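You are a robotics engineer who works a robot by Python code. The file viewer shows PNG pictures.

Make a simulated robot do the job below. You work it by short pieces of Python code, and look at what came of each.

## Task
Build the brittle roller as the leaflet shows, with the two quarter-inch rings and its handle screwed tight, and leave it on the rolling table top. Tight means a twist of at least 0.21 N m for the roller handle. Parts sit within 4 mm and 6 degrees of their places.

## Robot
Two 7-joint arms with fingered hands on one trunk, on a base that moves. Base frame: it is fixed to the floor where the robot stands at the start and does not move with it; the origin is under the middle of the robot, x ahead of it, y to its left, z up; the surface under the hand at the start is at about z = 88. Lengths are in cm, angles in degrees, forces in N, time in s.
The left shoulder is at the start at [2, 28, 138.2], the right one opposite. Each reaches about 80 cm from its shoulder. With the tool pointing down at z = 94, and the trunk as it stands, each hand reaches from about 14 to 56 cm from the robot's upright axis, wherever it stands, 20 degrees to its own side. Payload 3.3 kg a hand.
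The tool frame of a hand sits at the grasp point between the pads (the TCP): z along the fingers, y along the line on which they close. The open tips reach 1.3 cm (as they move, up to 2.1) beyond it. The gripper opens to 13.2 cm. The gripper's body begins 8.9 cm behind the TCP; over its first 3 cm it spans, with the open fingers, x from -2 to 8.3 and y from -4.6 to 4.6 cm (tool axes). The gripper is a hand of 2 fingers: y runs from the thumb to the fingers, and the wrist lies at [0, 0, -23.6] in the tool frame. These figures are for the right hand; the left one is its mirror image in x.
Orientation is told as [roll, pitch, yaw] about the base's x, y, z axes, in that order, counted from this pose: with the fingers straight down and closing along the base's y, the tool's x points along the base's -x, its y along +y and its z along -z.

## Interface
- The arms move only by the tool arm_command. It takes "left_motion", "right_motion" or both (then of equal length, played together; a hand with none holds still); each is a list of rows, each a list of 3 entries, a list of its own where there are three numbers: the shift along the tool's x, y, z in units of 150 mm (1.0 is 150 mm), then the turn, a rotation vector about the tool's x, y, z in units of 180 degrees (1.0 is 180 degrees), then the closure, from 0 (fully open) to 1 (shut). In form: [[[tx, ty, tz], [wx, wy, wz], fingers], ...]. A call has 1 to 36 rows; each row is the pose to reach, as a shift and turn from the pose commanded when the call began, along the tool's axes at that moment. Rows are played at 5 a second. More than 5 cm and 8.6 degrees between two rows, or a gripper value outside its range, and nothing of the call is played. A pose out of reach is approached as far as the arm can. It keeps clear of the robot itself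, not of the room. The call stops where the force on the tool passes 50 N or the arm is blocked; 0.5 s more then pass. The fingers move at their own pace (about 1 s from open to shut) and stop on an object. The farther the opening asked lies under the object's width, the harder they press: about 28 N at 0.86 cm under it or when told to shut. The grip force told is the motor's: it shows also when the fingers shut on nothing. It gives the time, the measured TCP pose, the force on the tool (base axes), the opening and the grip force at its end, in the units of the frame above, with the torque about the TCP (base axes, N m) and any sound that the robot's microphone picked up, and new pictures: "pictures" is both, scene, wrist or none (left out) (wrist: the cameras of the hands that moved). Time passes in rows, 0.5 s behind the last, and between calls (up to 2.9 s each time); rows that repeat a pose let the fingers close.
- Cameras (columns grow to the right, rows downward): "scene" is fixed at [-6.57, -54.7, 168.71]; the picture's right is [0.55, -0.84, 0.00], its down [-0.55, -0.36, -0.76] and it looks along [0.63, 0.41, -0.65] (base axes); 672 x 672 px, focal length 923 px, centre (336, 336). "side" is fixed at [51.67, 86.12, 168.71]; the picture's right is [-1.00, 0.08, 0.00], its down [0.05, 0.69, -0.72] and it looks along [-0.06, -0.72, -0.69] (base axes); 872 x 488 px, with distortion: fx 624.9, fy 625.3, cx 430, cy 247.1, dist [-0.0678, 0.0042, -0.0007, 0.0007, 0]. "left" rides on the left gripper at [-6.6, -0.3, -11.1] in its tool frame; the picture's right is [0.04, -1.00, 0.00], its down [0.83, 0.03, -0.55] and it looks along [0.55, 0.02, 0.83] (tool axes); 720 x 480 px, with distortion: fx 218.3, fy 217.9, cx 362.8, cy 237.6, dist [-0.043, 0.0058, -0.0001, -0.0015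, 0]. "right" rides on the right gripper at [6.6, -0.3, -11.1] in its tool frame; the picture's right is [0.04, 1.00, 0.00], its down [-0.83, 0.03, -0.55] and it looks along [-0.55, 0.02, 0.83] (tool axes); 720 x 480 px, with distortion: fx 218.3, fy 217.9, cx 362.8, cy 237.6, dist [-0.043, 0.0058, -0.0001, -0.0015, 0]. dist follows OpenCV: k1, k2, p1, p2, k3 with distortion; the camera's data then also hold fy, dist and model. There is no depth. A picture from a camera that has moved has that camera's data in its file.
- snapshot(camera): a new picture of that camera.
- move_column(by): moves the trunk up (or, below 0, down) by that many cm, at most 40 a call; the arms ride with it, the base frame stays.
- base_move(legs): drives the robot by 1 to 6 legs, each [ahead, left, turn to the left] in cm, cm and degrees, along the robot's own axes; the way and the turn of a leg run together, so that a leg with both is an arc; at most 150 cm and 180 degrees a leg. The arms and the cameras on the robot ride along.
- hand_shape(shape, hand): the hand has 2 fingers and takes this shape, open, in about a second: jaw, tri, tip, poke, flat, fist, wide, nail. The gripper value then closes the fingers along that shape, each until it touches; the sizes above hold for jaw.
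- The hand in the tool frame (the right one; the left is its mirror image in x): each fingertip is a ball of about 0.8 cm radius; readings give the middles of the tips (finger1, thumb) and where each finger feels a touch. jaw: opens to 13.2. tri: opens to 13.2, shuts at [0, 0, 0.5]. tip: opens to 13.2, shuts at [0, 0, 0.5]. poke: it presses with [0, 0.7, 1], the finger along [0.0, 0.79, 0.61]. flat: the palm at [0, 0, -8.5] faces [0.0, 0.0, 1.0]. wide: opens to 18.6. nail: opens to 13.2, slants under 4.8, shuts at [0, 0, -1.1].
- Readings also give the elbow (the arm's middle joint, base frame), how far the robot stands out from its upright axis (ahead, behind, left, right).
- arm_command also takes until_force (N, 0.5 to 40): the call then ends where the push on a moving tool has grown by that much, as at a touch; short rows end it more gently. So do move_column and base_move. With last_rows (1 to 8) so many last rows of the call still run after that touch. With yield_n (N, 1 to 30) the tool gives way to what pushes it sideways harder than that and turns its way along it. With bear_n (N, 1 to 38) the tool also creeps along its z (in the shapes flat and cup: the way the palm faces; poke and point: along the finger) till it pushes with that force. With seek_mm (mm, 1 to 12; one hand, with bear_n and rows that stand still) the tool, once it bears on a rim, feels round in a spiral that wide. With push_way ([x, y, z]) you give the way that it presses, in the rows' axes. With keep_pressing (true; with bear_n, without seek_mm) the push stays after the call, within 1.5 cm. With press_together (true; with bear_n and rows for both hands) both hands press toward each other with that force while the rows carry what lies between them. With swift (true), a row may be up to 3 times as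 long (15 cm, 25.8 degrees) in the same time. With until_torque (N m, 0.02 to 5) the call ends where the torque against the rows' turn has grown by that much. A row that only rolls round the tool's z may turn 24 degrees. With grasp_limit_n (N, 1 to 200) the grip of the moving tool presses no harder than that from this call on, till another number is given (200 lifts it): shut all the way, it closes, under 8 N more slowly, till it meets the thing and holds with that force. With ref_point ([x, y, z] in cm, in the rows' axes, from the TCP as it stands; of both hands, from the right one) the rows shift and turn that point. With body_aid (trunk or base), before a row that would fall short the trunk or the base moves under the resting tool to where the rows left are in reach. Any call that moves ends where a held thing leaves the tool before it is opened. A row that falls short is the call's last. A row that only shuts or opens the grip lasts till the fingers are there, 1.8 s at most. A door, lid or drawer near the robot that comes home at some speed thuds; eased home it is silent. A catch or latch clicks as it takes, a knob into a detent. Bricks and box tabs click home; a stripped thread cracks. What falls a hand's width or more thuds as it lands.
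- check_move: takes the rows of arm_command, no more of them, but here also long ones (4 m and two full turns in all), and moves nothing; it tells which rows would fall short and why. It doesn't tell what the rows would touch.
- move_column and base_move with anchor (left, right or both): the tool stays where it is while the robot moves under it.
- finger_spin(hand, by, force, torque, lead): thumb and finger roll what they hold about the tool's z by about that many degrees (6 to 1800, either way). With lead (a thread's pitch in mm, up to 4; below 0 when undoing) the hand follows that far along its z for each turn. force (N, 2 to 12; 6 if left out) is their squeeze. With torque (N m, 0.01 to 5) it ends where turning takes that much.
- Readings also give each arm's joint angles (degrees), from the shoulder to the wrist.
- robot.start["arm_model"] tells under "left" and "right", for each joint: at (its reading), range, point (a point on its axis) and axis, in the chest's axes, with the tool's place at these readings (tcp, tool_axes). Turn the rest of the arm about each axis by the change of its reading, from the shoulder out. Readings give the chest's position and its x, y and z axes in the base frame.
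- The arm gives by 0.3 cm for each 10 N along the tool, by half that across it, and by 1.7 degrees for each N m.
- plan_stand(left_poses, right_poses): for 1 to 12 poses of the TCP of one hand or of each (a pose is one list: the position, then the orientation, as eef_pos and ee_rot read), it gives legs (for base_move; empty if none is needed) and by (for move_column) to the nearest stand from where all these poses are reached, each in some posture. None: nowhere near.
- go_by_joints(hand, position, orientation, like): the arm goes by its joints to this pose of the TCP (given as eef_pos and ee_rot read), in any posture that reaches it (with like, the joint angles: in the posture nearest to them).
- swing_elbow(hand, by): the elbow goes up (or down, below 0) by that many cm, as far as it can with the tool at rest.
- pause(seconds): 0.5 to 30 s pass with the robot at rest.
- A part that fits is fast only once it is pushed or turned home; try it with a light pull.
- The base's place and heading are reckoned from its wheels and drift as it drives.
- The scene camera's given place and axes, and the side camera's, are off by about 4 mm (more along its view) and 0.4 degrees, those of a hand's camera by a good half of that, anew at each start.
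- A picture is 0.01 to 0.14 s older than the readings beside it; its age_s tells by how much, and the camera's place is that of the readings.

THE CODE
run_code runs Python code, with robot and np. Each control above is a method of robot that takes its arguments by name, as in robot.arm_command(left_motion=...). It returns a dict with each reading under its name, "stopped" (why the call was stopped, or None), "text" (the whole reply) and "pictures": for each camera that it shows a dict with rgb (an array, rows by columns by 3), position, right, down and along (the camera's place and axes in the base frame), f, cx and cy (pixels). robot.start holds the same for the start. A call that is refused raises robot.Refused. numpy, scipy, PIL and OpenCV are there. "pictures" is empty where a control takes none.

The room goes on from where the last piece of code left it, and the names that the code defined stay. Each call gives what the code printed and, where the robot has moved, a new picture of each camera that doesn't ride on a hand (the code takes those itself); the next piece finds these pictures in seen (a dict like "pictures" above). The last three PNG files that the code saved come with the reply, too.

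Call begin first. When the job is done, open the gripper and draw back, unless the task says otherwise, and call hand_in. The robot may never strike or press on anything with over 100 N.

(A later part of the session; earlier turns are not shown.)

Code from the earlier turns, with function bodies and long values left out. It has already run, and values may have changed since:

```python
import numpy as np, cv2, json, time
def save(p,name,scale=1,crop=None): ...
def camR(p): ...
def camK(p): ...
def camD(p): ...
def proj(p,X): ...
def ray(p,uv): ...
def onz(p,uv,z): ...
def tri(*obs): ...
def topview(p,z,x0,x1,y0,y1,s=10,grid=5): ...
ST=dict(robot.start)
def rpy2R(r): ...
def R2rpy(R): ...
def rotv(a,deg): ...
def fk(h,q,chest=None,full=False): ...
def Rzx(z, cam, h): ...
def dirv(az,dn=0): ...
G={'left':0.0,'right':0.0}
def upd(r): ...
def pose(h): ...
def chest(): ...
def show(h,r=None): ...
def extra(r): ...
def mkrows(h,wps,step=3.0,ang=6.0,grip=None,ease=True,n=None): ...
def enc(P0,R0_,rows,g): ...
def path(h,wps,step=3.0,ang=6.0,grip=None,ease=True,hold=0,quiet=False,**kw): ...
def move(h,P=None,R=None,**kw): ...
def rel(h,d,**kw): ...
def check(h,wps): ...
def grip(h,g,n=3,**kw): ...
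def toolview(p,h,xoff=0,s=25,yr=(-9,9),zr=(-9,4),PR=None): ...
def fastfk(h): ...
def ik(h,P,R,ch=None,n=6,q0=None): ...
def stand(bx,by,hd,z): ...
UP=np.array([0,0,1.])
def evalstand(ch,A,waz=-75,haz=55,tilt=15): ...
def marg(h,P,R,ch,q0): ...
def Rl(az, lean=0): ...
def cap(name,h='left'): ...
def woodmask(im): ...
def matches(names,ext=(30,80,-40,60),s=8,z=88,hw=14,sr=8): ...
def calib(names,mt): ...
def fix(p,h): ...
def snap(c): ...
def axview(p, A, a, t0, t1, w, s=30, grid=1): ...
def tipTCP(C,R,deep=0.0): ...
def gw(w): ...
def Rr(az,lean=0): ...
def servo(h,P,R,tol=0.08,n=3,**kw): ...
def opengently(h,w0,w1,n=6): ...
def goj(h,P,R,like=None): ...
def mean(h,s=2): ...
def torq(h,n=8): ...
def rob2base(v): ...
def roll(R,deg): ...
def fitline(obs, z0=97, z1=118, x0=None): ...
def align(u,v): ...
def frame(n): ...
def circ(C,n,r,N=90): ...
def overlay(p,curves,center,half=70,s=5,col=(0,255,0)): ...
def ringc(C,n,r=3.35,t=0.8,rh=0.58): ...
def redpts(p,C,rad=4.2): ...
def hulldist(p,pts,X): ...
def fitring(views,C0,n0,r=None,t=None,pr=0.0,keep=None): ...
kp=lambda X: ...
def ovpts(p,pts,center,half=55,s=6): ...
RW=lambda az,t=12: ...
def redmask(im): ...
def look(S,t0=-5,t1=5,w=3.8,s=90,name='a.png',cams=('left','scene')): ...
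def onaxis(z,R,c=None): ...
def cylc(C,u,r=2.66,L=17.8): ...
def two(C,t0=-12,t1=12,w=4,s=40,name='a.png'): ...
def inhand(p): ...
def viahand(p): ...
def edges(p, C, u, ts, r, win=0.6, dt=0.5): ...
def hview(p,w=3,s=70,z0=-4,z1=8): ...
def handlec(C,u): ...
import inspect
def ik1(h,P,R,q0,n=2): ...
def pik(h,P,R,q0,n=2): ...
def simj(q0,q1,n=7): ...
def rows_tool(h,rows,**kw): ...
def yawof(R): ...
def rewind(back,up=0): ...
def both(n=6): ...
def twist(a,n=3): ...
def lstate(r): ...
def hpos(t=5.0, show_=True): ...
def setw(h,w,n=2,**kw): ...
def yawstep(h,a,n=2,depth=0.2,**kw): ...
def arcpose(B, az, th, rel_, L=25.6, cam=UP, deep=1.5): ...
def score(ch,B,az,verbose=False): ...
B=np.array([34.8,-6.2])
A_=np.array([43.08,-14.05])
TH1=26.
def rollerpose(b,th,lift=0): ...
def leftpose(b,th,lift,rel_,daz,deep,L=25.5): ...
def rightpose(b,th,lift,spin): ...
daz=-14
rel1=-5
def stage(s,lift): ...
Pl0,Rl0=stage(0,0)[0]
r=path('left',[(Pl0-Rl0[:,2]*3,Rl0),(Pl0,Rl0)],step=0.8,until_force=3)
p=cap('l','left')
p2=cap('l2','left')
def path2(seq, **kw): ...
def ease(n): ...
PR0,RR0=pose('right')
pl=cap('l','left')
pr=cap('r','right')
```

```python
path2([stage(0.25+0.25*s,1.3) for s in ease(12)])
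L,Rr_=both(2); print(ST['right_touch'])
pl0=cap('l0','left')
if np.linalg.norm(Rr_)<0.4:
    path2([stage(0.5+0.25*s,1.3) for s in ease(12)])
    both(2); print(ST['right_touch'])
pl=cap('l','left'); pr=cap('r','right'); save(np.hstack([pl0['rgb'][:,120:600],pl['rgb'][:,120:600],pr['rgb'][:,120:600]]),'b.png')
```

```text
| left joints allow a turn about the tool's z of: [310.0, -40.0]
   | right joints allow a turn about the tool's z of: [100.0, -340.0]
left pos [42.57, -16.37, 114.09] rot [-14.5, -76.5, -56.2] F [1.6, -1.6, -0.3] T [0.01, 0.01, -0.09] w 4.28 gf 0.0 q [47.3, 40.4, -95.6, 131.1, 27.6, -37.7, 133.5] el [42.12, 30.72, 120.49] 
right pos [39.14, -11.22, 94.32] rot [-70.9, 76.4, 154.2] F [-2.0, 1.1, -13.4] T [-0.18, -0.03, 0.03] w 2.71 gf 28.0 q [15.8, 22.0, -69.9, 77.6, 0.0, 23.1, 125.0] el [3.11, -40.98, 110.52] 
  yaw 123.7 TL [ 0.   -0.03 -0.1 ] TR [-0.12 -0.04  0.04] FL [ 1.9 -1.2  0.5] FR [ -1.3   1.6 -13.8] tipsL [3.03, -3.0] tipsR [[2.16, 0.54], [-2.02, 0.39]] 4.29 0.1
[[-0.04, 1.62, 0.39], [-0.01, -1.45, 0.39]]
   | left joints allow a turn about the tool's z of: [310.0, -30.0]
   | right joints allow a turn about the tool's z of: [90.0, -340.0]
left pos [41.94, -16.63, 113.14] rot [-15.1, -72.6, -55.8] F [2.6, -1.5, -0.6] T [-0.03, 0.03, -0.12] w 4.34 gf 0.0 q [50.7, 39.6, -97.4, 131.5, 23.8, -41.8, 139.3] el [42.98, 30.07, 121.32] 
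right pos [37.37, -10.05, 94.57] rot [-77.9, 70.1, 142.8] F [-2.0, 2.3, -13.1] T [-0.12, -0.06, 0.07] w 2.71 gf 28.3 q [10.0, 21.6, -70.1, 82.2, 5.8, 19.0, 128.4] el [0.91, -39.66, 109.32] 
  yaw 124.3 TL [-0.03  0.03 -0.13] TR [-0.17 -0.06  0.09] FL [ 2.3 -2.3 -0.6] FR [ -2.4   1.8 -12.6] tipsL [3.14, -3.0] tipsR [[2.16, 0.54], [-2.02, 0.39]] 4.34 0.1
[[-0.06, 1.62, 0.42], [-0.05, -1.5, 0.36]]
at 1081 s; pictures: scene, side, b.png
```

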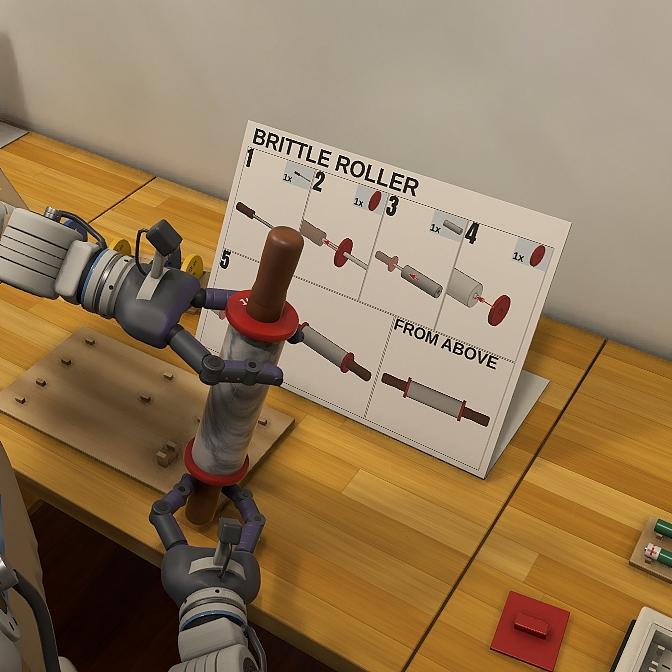

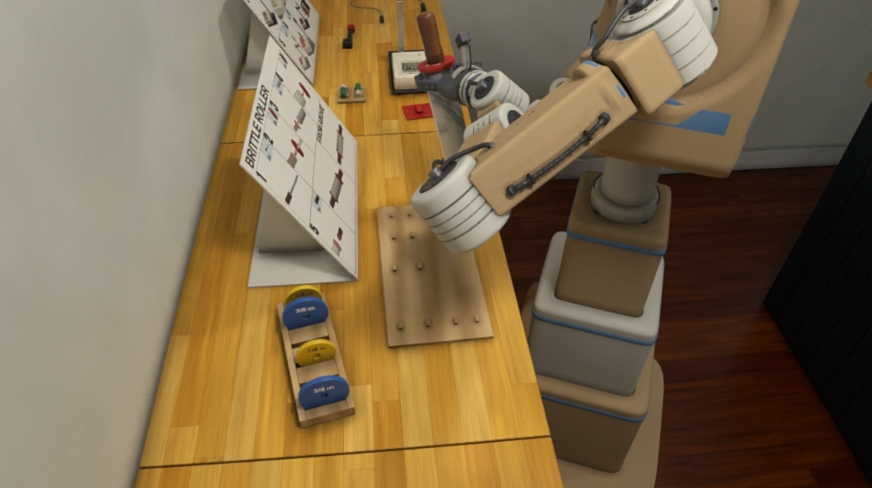

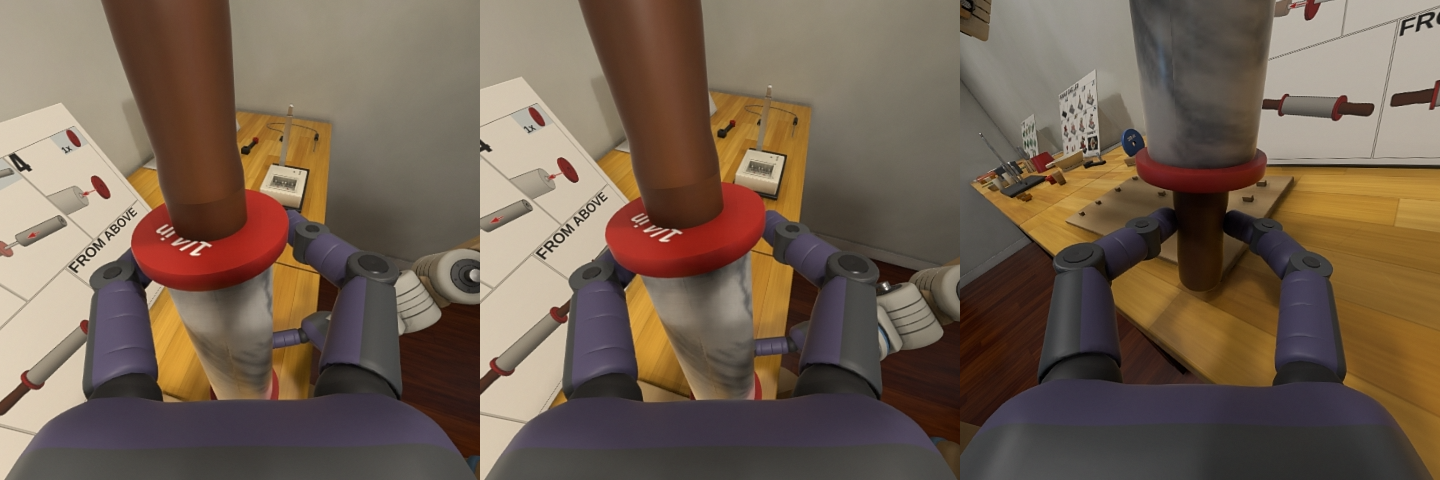

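```python
path2([stage(0.75+0.25*s,1.3) for s in ease(12)])
both(2)
pr=cap('r','right'); pl=cap('l','left'); sc=snap('scene')
E,Q,u,n=rollerpose(B,TH1,1.3)
cur=handlec(E+u*8.55,-u)+[circ(E+u*t,u,3.28,50) for t in (8.45,9.3,27.35,28.2)]+[circ(np.array([B[0],B[1],88]),UP,0.5,16)]
o1=overlay(pr,cur,E+u*3,half=100,s=3); o2=overlay(sc,cur,E+u*16,half=150,s=2)
save(np.hstack([o1,o2]),'b.png')
```

```text
| left joints allow a turn about the tool's z of: [320.0, -20.0]
   | right joints allow a turn about the tool's z of: [80.0, -340.0]
left pos [41.3, -16.82, 112.04] rot [-17.4, -68.5, -53.6] F [2.3, -2.2, -1.9] T [-0.05, 0.08, -0.13] w 4.34 gf 0.1 q [52.8, 38.4, -97.6, 131.6, 18.6, -45.9, 146.1] el [43.73, 29.19, 121.94] 
right pos [35.81, -8.39, 94.35] rot [-77.2, 63.1, 138.7] F [-2.6, 2.3, -10.9] T [-0.16, -0.06, 0.08] w 2.71 gf 28.5 q [3.5, 20.0, -68.5, 86.3, 8.9, 13.7, 129.8] el [-1.84, -37.54, 108.72] 
  yaw 126.4 TL [-0.03  0.06 -0.12] TR [-0.14 -0.08  0.08] FL [ 2.2 -2.8 -1.8] FR [ -2.3   2.9 -11.6] tipsL [3.14, -3.0] tipsR [[2.16, 0.54], [-2.02, 0.39]] 4.34 0.0
Traceback (most recent call last):
  File "code156", line 6, in <module>
    o1=overlay(pr,cur,E+u*3,half=100,s=3); o2=overlay(sc,cur,E+u*16,half=150,s=2)
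  File "code50", line 20, in overlay
    for q in uv.reshape(-1,2): cv2.circle(im,(int(round(q[0])),int(round(q[1]))),1,col,-1)
                               ~~~~~~~~~~^^^^^^^^^^^^^^^^^^^^^^^^^^^^^^^^^^^^^^^^^^^^^^^^^
cv2.error: OpenCV(4.12.0) :-1: error: (-5:Bad argument) in function 'circle'
> Overload resolution failed:
>  - Can't parse 'center'. Sequence item with index 0 has a wrong type
>  - Can't parse 'center'. Sequence item with index 0 has a wrong type
at 1085 s; pictures: scene, side
```

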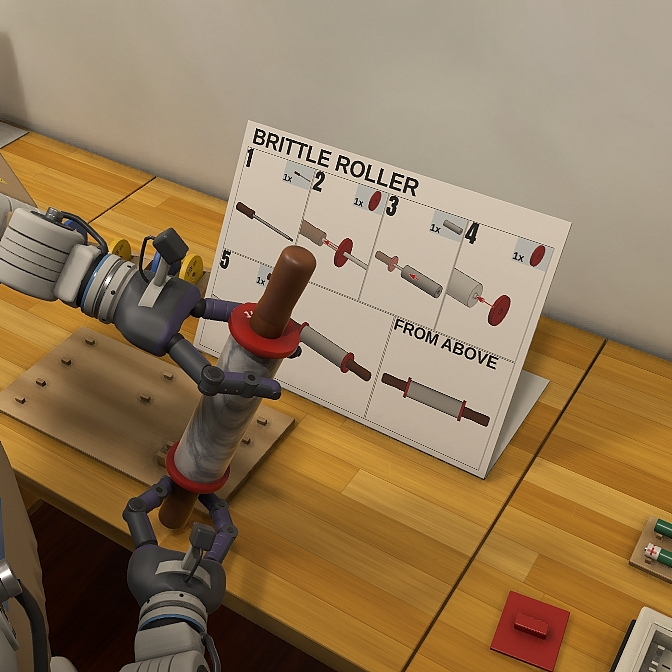

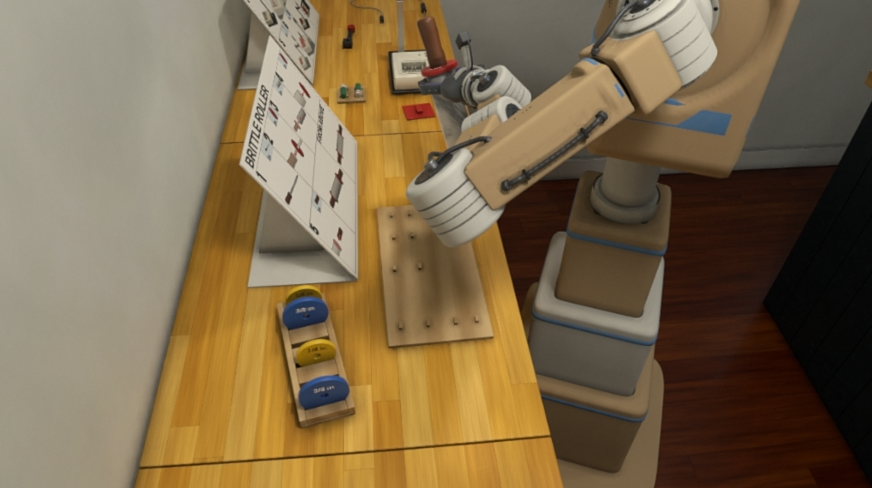

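```python
cur1=handlec(E+u*8.55,-u)+[circ(E+u*t,u,3.28,50) for t in (8.45,9.3)]+[circ(np.array([B[0],B[1],88]),UP,0.5,16)]
edge=[np.array([[32,y,88.] for y in np.arange(-14,4,0.5)]),np.array([[37.7,y,88.7] for y in np.arange(-9.2,4,0.5)])]
o1=overlay(pr,cur1+edge,E+u*3,half=100,s=4); o2=overlay(sc,cur+edge,E+u*16,half=200,s=2)
save(np.hstack([o1,o2]),'b.png')
```

```text
at 1085 s; pictures: b.png
```

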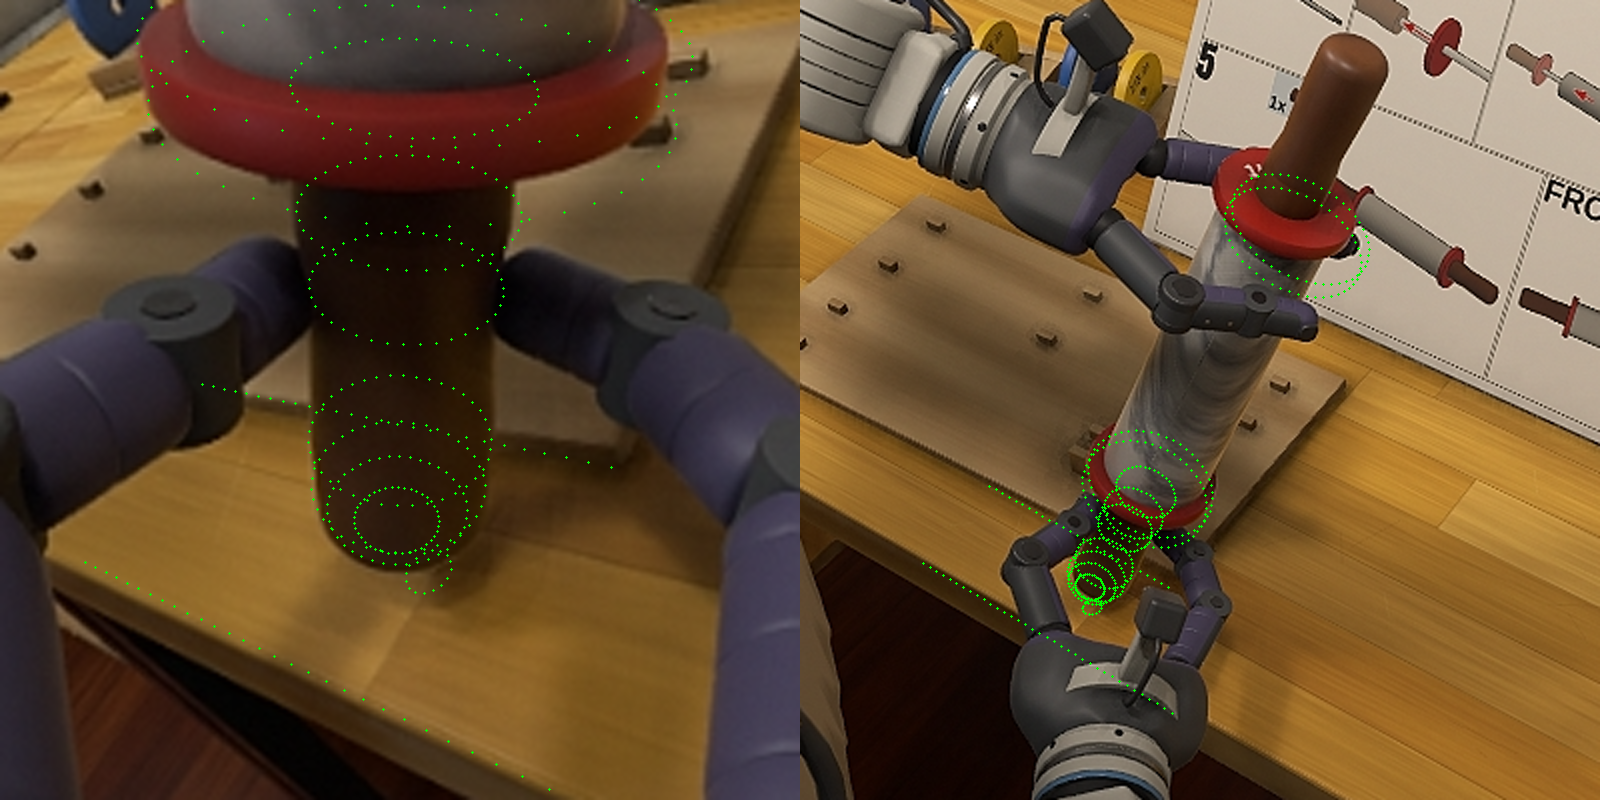

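```python
path2([stage(1,1.3-1.0*s) for s in ease(10)])
both(2); lift=0.3
for k in range(6):
    lift-=0.15; path2([stage(1,lift+0.07),stage(1,lift),stage(1,lift)]); 
    r=upd(robot.pause(seconds=1)); print(lift,r['left_mean force'],r['right_mean force'],r['right_ft_torque'])
    if r['right_mean force'][2]>-2.5: break
```

```text
| left joints allow a turn about the tool's z of: [320.0, -30.0]
   | right joints allow a turn about the tool's z of: [80.0, -340.0]
left pos [41.35, -16.75, 110.85] rot [-17.9, -68.9, -52.7] F [1.6, -3.0, -1.7] T [-0.07, 0.06, -0.12] w 4.34 gf 0.1 q [50.0, 37.9, -97.7, 129.8, 21.5, -44.0, 142.6] el [43.19, 29.39, 120.85] 
right pos [35.48, -8.3, 93.34] rot [-77.7, 63.1, 138.4] F [-3.5, 2.1, -11.9] T [-0.07, -0.02, 0.07] w 2.71 gf 27.7 q [3.3, 19.1, -68.5, 83.2, 8.9, 16.2, 129.6] el [-1.77, -37.25, 109.12] 
  yaw 127.3 TL [-0.06  0.06 -0.1 ] TR [-0.07 -0.01  0.07] FL [ 2.  -2.1 -1.8] FR [ -2.    2.4 -11.3] tipsL [3.14, -3.0] tipsR [[2.16, 0.54], [-2.02, 0.39]] 4.34 0.0
   | left joints allow a turn about the tool's z of: [320.0, -30.0]
   | right joints allow a turn about the tool's z of: [80.0, -340.0]
left pos [41.38, -16.95, 110.89] rot [-16.9, -68.9, -53.8] F [1.8, -2.2, -2.8] T [-0.04, 0.08, -0.07] w 4.34 gf 0.0 q [50.4, 37.7, -97.7, 129.8, 21.0, -44.5, 142.9] el [43.16, 29.32, 120.98] 
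right pos [35.68, -8.4, 93.26] rot [-77.9, 63.2, 138.3] F [-2.0, 2.2, -10.0] T [-0.06, -0.02, 0.04] w 2.71 gf 27.7 q [3.5, 18.9, -68.4, 82.8, 8.8, 16.5, 129.7] el [-1.92, -37.36, 108.67] 
0.15 [1.66, -2.07, -2.91] [-1.71, 1.95, -10.32] [-0.07, -0.03, 0.05]
   | left joints allow a turn about the tool's z of: [320.0, -30.0]
   | right joints allow a turn about the tool's z of: [80.0, -340.0]
left pos [41.22, -16.95, 110.9] rot [-17.1, -68.9, -53.8] F [2.2, -2.7, 0.3] T [0.01, -0.01, -0.16] w 4.34 gf 0.1 q [50.1, 37.8, -97.7, 129.6, 21.1, -43.8, 142.6] el [43.14, 29.14, 120.96] 
right pos [35.66, -8.27, 93.24] rot [-77.0, 63.1, 139.1] F [-3.0, 2.7, -8.7] T [-0.06, -0.04, 0.03] w 2.71 gf 28.4 q [3.6, 18.9, -68.4, 82.8, 8.6, 16.0, 129.6] el [-1.68, -37.08, 108.81] 
0.0 [2.63, -3.17, -0.15] [-3.0, 2.32, -8.85] [-0.05, -0.03, 0.04]
   | left joints allow a turn about the tool's z of: [320.0, -30.0]
   | right joints allow a turn about the tool's z of: [80.0, -340.0]
left pos [41.23, -16.78, 110.57] rot [-17.0, -68.9, -54.0] F [3.2, -3.7, -0.6] T [-0.01, -0.03, -0.13] w 4.39 gf 0.1 q [49.8, 38.2, -97.8, 129.4, 21.2, -43.1, 142.4] el [42.85, 29.15, 120.99] 
right pos [35.66, -8.32, 93.19] rot [-78.8, 63.2, 137.6] F [-3.3, 3.3, -3.9] T [-0.01, -0.06, 0.1] w 2.71 gf 27.7 q [3.7, 18.6, -68.3, 81.5, 8.6, 17.8, 129.8] el [-1.62, -37.09, 108.36] 
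-0.15 [3.02, -3.5, 0.12] [-3.01, 3.67, -3.5] [-0.03, -0.02, 0.09]
   | left joints allow a turn about the tool's z of: [320.0, -30.0]
   | right joints allow a turn about the tool's z of: [80.0, -340.0]
left pos [41.27, -16.83, 110.42] rot [-17.0, -68.9, -54.0] F [2.1, -2.6, 0.1] T [0.0, -0.01, -0.14] w 4.39 gf 0.1 q [49.8, 38.0, -97.8, 128.9, 21.2, -42.9, 142.5] el [43.16, 29.37, 120.81] 
right pos [35.68, -8.32, 93.05] rot [-78.0, 63.4, 138.5] F [-2.1, 2.9, 0.3] T [0.09, 0.0, 0.1] w 2.71 gf 28.2 q [3.8, 18.8, -68.3, 81.9, 8.4, 17.2, 129.7] el [-1.6, -37.06, 108.61] 
-0.3 [2.7, -3.34, -0.06] [-1.87, 3.1, 0.55] [0.09, 0.01, 0.06]
at 1096 s; pictures: scene, side
```

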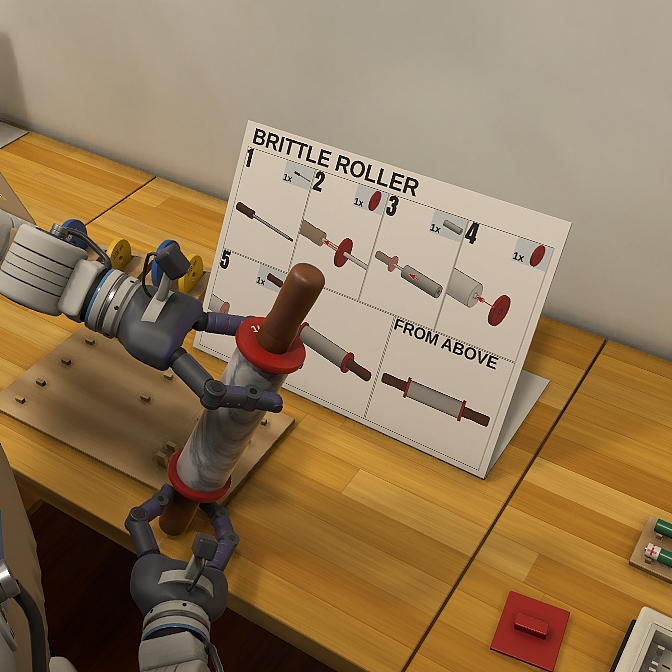

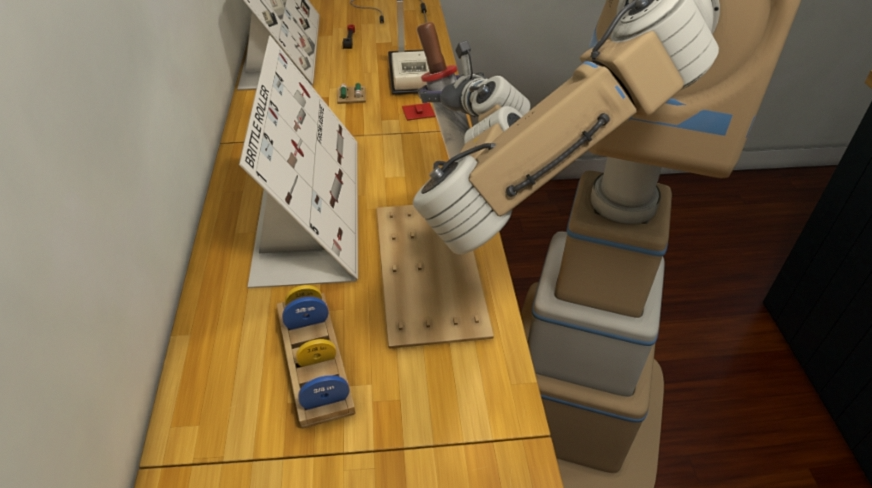

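```python
P,R=pose('left'); print('F tool',(R.T@np.array([2.7,-3.3,-0.1])).round(1))
pl0=cap('l0','left')
rel('left',u*0.15,step=0.05,ease=False,quiet=True); both(2)
for lim in (10,4,1.5):
    r=upd(robot.arm_command(right_motion=[[[0,0,0],[0,0,0],1.0]]*2,grasp_limit_n=lim)); print(lim,r['right_grip_width'],r['right_grasp_force'],r['stopped']); both(2)
pl=cap('l','left'); pr=cap('r','right'); save(np.hstack([pl0['rgb'][:,120:600],pl['rgb'][:,120:600],pr['rgb'][:,120:600]]),'b.png')
```

```text
F tool [-1.4  1.4  3.8]
  yaw 126.4 TL [-0.02  0.05 -0.12] TR [0.09 0.01 0.1 ] FL [ 2.2 -2.5 -1.9] FR [-1.7  2.8  0.3] tipsL [3.27, -3.0] tipsR [[1.91, 0.47], [-2.06, 0.44]] 4.39 0.0
10 2.66 11.3 None
  yaw 125.6 TL [-0.01  0.05 -0.1 ] TR [ 0.07 -0.01  0.11] FL [ 2.4 -2.3 -1.7] FR [-1.2  0.6  3.5] tipsL [3.27, -3.0] tipsR [[2.05, 0.3], [-2.37, 0.48]] 4.34 0.0
4 2.73 4.6 None
  yaw 125.6 TL [-0.01  0.06 -0.11] TR [ 0.07 -0.02  0.04] FL [ 2.2 -2.4 -1.8] FR [-1.5  0.5  2.8] tipsL [3.27, -3.0] tipsR [[2.09, 0.55], [-2.4, 0.47]] 4.34 0.0
1.5 2.85 1.8 None
  yaw 125.6 TL [-0.01  0.07 -0.08] TR [ 0.03 -0.03  0.02] FL [ 2.  -2.7 -1.9] FR [-1.3  0.8  2.6] tipsL [3.27, -3.0] tipsR [[2.07, 0.48], [-2.4, 0.47]] 4.34 0.1
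at 1103 s; pictures: scene, side, b.png
```

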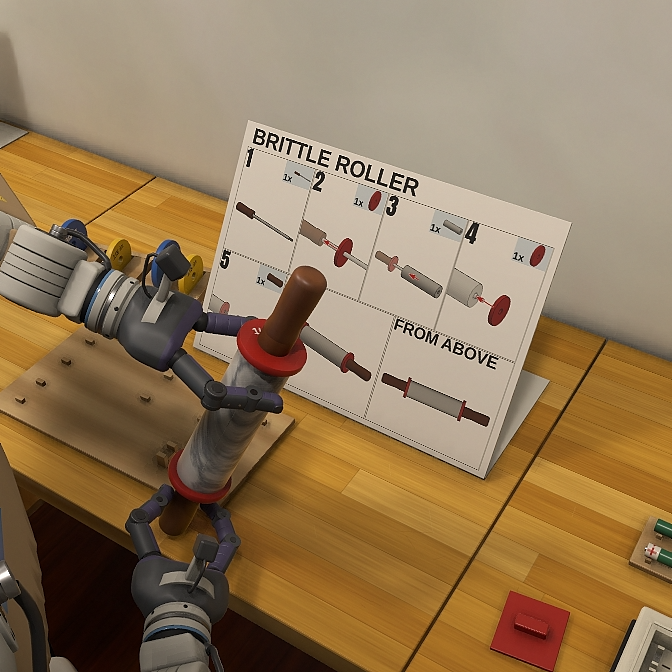

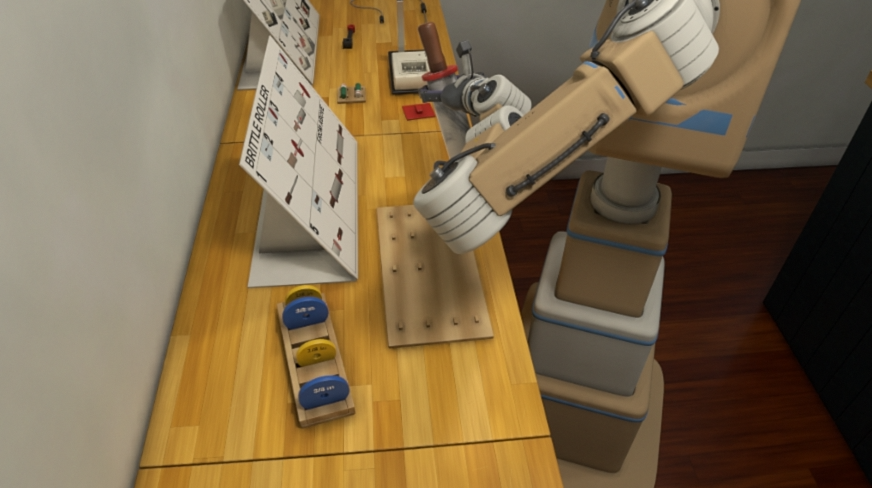

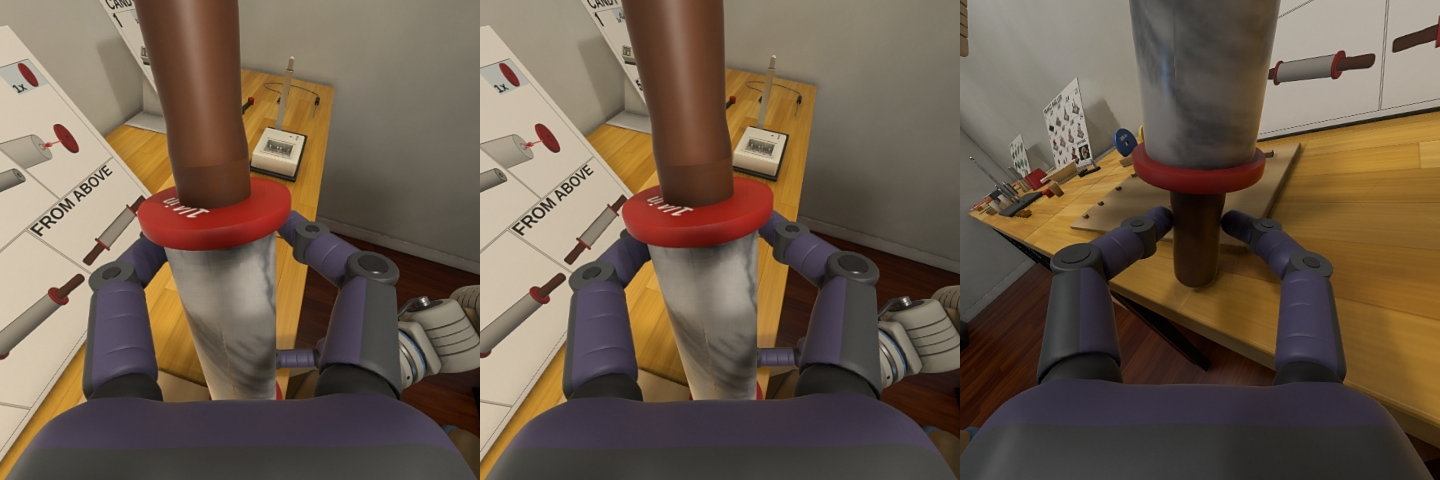

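```python
r=upd(robot.arm_command(right_motion=[[[0,0,0],[0,0,0],float(gw(w_))] for w_ in (3.0,3.3,3.6,3.9,3.9)])); G['right']=gw(3.9)
both(3); pr0=cap('r0','right'); both(4); pr1=cap('r1','right'); print(r.get('right_touch'))
pl=cap('l','left')
save(np.hstack([pl['rgb'][:,120:600],pr0['rgb'][:,120:600],pr1['rgb'][:,120:600]]),'b.png')
```

```text
yaw 126.0 TL [ 0.01 -0.01  0.01] TR [0.98 0.81 0.04] FL [ 0.2 -0.2 -0.1] FR [-0.3  0.1 -9.9] tipsL [2.9, -2.9] tipsR [[4.32, 0.68], [-2.37, 0.35]] 4.09 0.1
  yaw 126.0 TL [-0.01  0.    0.01] TR [ 0.24  0.17 -0.05] FL [ 0.  -0.3 -0. ] FR [-1.3  1.  -6.5] tipsL [2.9, -2.9] tipsR [[4.3, 0.55], [-2.59, 0.38]] 4.09 0.0
[None, [-0.37, -3.5, -0.84]]
at 1113 s; pictures: scene, side, b.png
```

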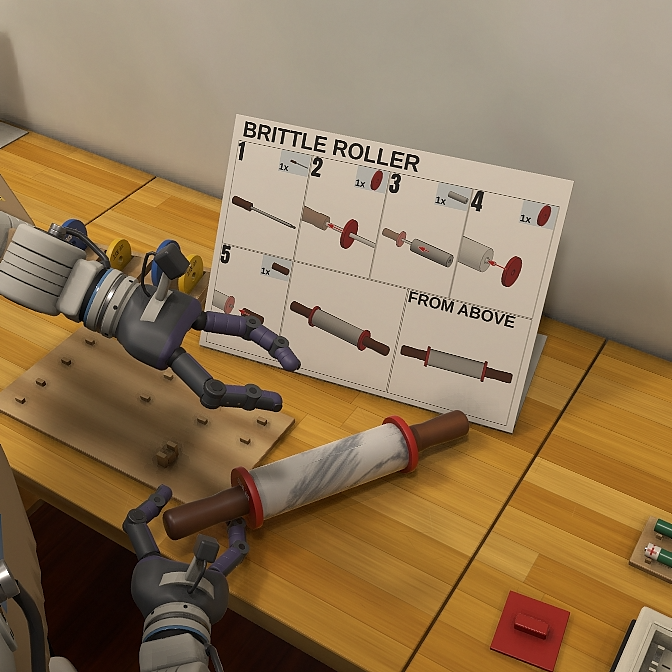

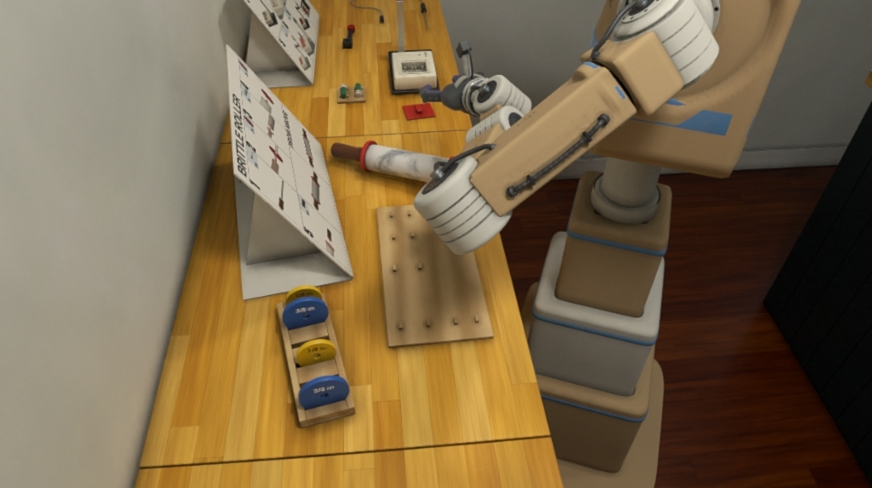

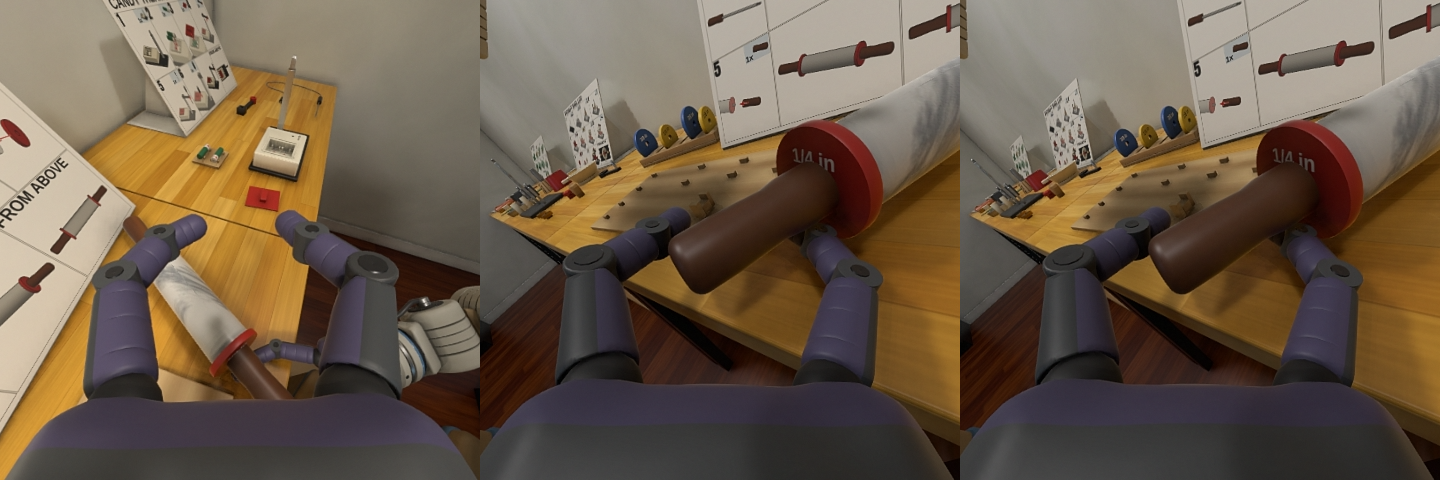

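```python
print(r['text'][-900:])
print([k for k in ST.keys()][-8:])
r2=upd(robot.pause(seconds=1)); print(r2['text'])
sc=snap('scene'); sd=snap('side'); pl=cap('l','left'); pr=cap('r','right')
save(sc['rgb'][330:620,100:560],'a.png',3); save(np.hstack([pl['rgb'],pr['rgb']]),'b.png')
save(topview(sc,88,26,86,-48,20,s=14,grid=5),'c.png')
```

```text
82, 0.53], [0.05, -2.9, 0.45]]
left_joint angles: [49.4, 37.8, -97.6, 129.5, 21.9, -44.0, 141.6]
left_elbow: [42.99, 29.56, 120.47]
right_eef_pos: [35.34, -8.52, 92.64]
right_ee_rot: [-78.8, 60.5, 137.6]
right_contact_force: [-0.2, -0.9, -13.4]
right_mean force: [-0.15, 0.12, -4.49]
right_ft_torque: [1.48, 0.85, 0.01]
right_grip_width: 6.64
right_grasp_force: 0.1
right_shape: jaw
right_fingertips: [[-0.03, 4.76, 0.62], [-0.03, -3.55, 0.63]]
right_touch: [-, [-0.37, -3.5, -0.84]]
right_joint angles: [3.3, 18.6, -67.5, 81.0, 7.5, 18.2, 132.1]
right_elbow: [-1.75, -37.34, 108.78]
right joints allow a turn about the tool's z of: [80.0, -340.0]
trunk travel left (down, up): [-65.1, 11.0]
robot x, y, heading: [7.43, -3.21, -22.3]
stands out: [40.6, 29.3, 50.0, 42.1]
chest position: [7.55, -3.24, 136.94]
chest axes: [[0.9245, -0.3811, -0.0047], [0.3811, 0.9246, -0.0005], [0.0045, -0.0013, 1.0]]
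['stopped in row 15 (right hand)', 'stopped in row 13 (left hand)', 'stopped in row 16 (left hand)', 'stopped in row 19 (left hand)', 'stopped in row 31 (left hand)', 'stopped in row 9 (left hand)', 'stopped in row 30 (left hand)', 'stopped in row 6 (left hand)']
time_s: 1116.2
left_eef_pos: [41.41, -16.73, 110.48]
left_ee_rot: [-16.3, -68.6, -54.0]
left_contact_force: [0.6, -0.6, -1.1]
left_mean force: [-0.27, -0.23, 0.12]
left_ft_torque: [-0.02, 0.01, 0.01]
left_grip_width: 4.09
left_grasp_force: 0.0
left_shape: jaw
left_fingertips: [[0.0, 2.9, 0.43], [0.05, -2.9, 0.45]]
left_joint angles: [49.5, 37.8, -97.6, 129.3, 21.7, -43.9, 141.9]
left_elbow: [42.99, 29.56, 120.47]
right_eef_pos: [35.64, -8.51, 92.82]
right_ee_rot: [-77.4, 62.9, 138.9]
right_contact_force: [-2.6, 1.0, -5.6]
right_mean force: [-1.43, 0.68, -6.37]
right_ft_torque: [0.22, 0.19, -0.02]
right_grip_width: 5.43
right_grasp_force: 1.7
right_shape: jaw
right_fingertips: [[-0.01, 4.3, 0.55], [0.02, -2.59, 0.38]]
right_touch: [[0.48, 4.53, -0.19], -]
right_joint angles: [3.6, 18.8, -68.0, 81.6, 8.1, 17.2, 130.0]
right_elbow: [-1.81, -36.94, 109.0]
trunk travel left (down, up): [-65.1, 11.0]
robot x, y, heading: [7.43, -3.21, -22.3]
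stands out: [40.7, 29.3, 49.9, 42.1]
chest position: [7.5, -3.16, 136.97]
chest axes: [[0.9245, -0.3811, -0.0042], [0.3811, 0.9245, -0.0005], [0.0041, -0.0012, 1.0]]
at 1119 s; pictures: scene, side, a.png, b.png, c.png
```

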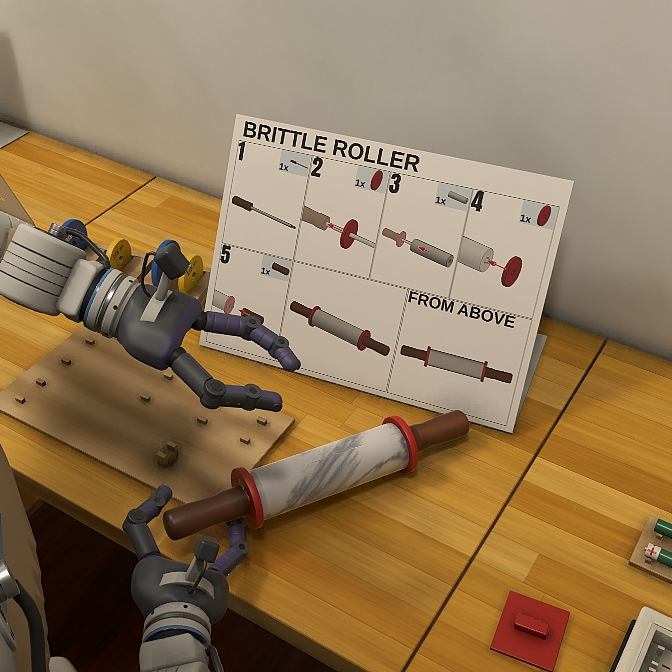

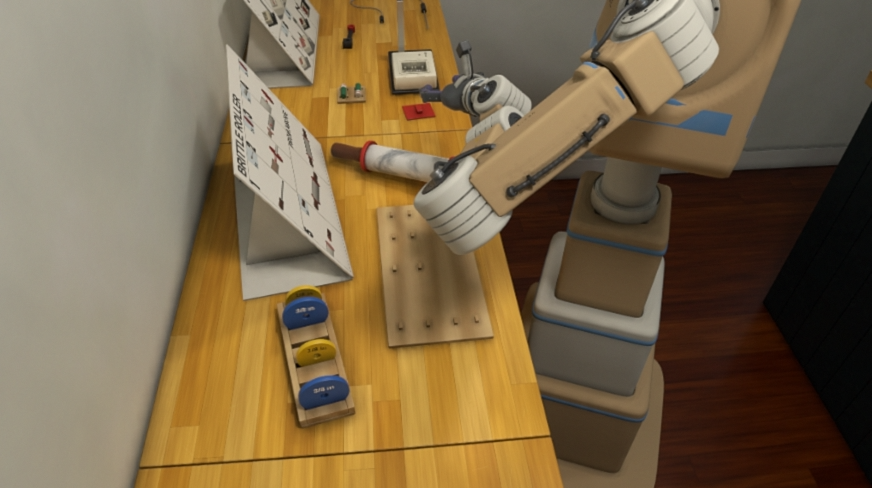

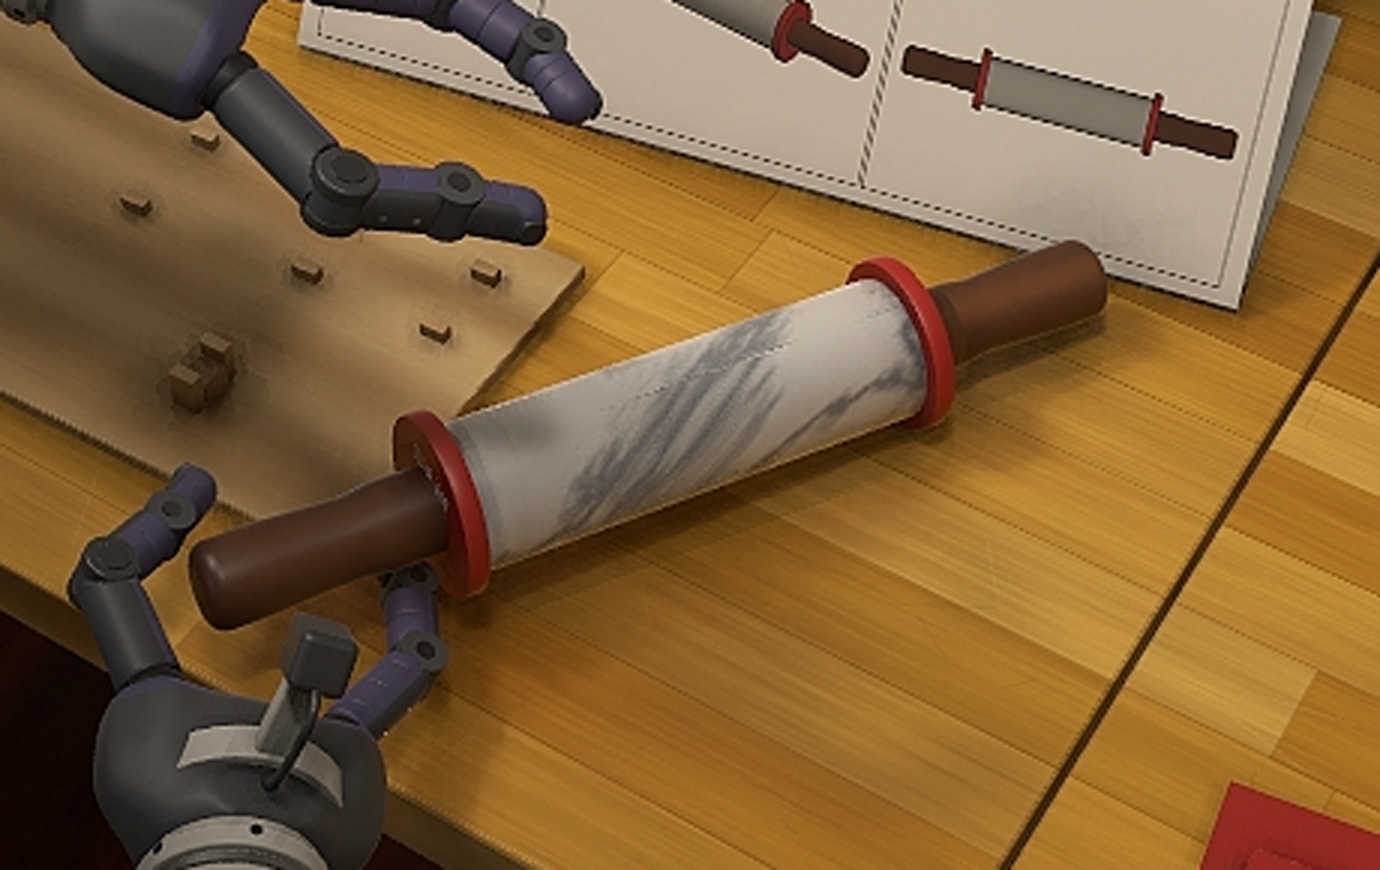

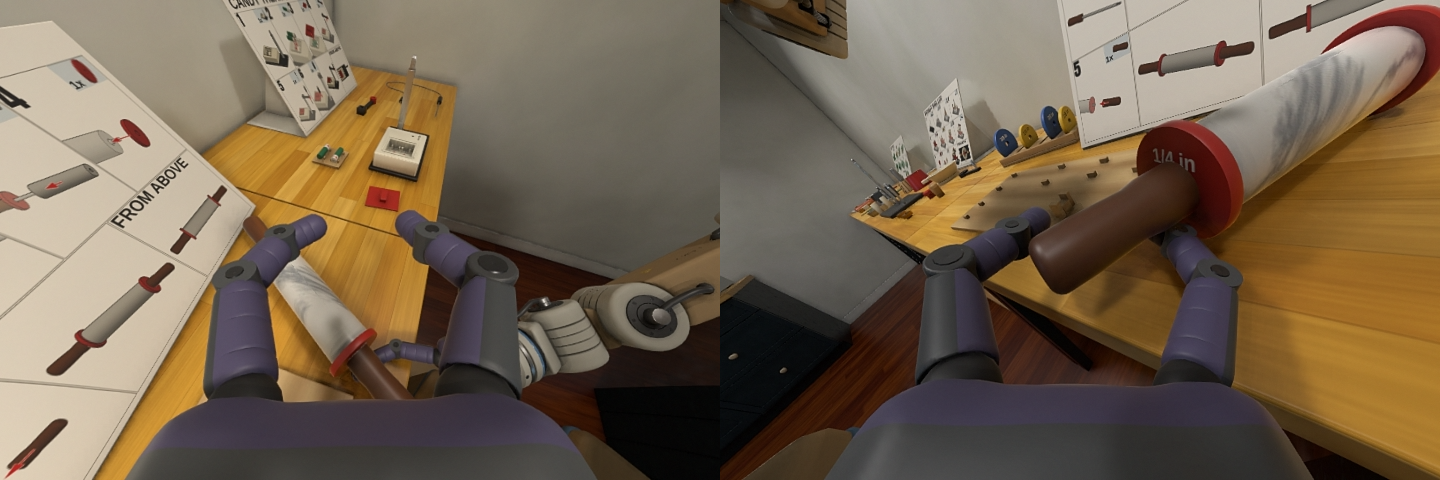

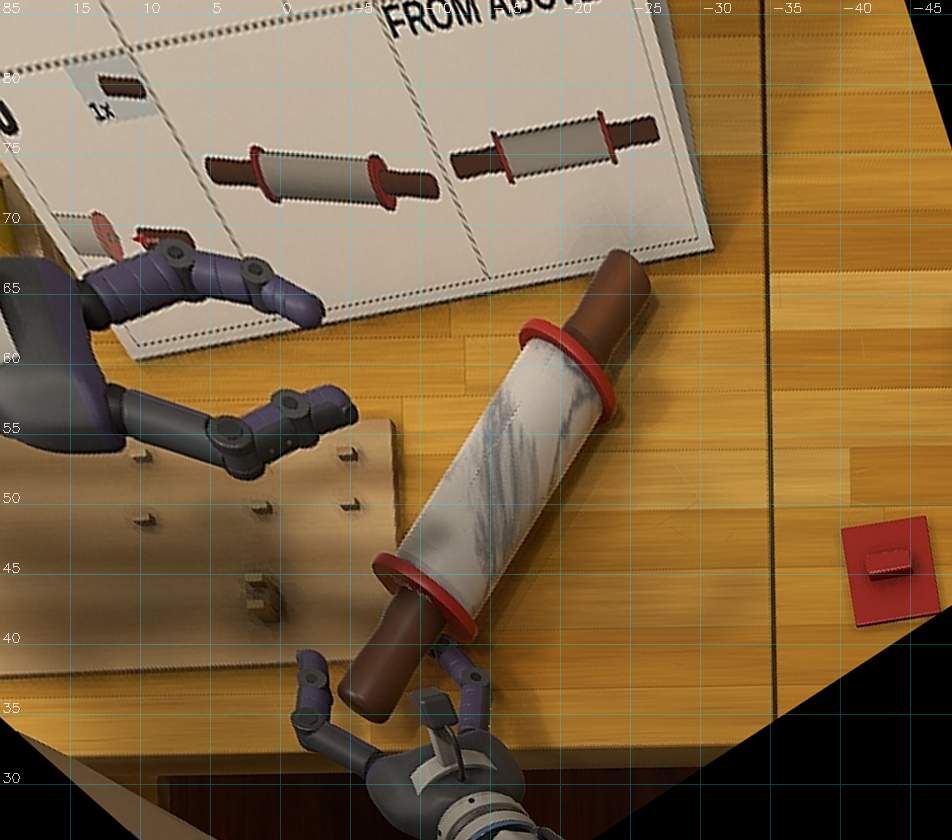

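```python
def rollc(E,u,n=40):
    return handlec(E+u*8.5,-u)+handlec(E+u*28.2,u)+[circ(E+u*t,u,3.28,60) for t in (8.45,9.3,27.35,28.2)]
def draw(p,curves,s=2,col=(0,255,0)):
    im=cv2.resize(p['rgb'],None,fx=s,fy=s,interpolation=cv2.INTER_CUBIC)
    for cu in curves:
        cu=np.array(cu); ok=((cu-p['position'])@np.array(p['along']))>1
        if ok.sum()==0: continue
        uv=(proj(p,cu[ok])+0.5)*s-0.5
        for q in uv.reshape(-1,2):
            if np.all(np.abs(q)<1e4): cv2.circle(im,(int(round(q[0])),int(round(q[1]))),1,col,-1)
    return im
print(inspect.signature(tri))
r1=tri([(sc,(100+443/3,330+505/3)),(pr,(1190-720,180))]) if True else None
print(r1)
print(onz(sc,(100+900/3,330+343/3),91.25))
```

```text
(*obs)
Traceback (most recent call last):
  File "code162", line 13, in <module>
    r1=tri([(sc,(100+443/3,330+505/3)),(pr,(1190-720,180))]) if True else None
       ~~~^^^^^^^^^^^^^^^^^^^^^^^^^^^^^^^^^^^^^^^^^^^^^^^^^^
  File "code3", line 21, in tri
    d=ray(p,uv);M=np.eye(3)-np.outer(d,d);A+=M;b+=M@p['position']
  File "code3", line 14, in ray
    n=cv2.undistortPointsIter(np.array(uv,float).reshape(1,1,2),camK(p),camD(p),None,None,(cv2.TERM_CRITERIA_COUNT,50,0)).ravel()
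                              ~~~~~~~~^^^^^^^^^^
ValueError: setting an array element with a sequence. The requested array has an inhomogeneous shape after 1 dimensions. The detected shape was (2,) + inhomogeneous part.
at 1119 s; pictures: none, as the robot has not moved
```

```python
r1=tri((sc,(100+443/3,330+505/3)),(pr,(1190-720,180)),(pl,(351,351)))
print(r1)
r1=np.array(r1[0] if isinstance(r1,tuple) else r1)
r2_=onz(sc,(100+900/3,330+343/3),91.6)-np.array([0.4,0.3,0.35]); print(r2_,np.linalg.norm(r2_-r1))
u=(r2_-r1)/np.linalg.norm(r2_-r1); E=r1-u*8.88; print(E,u)
cu=rollc(E,u)
save(draw(sc,cu,3)[990:1860,300:1680],'a.png'); save(np.hstack([draw(pl,cu,2)[300:960,300:1000],draw(pr,cu,2)[0:660,500:1440]]),'b.png')
```

```text
(array([ 40.08, -13.31,  92.78]), [array([-0.1,  1.3]), array([-4.2, -0.4]), array([-0.5, -1.9])])
[ 56.06 -22.54  91.25] 18.51779791895797
[32.42 -8.88 93.51] [ 0.86 -0.5  -0.08]
at 1119 s; pictures: a.png, b.png
```

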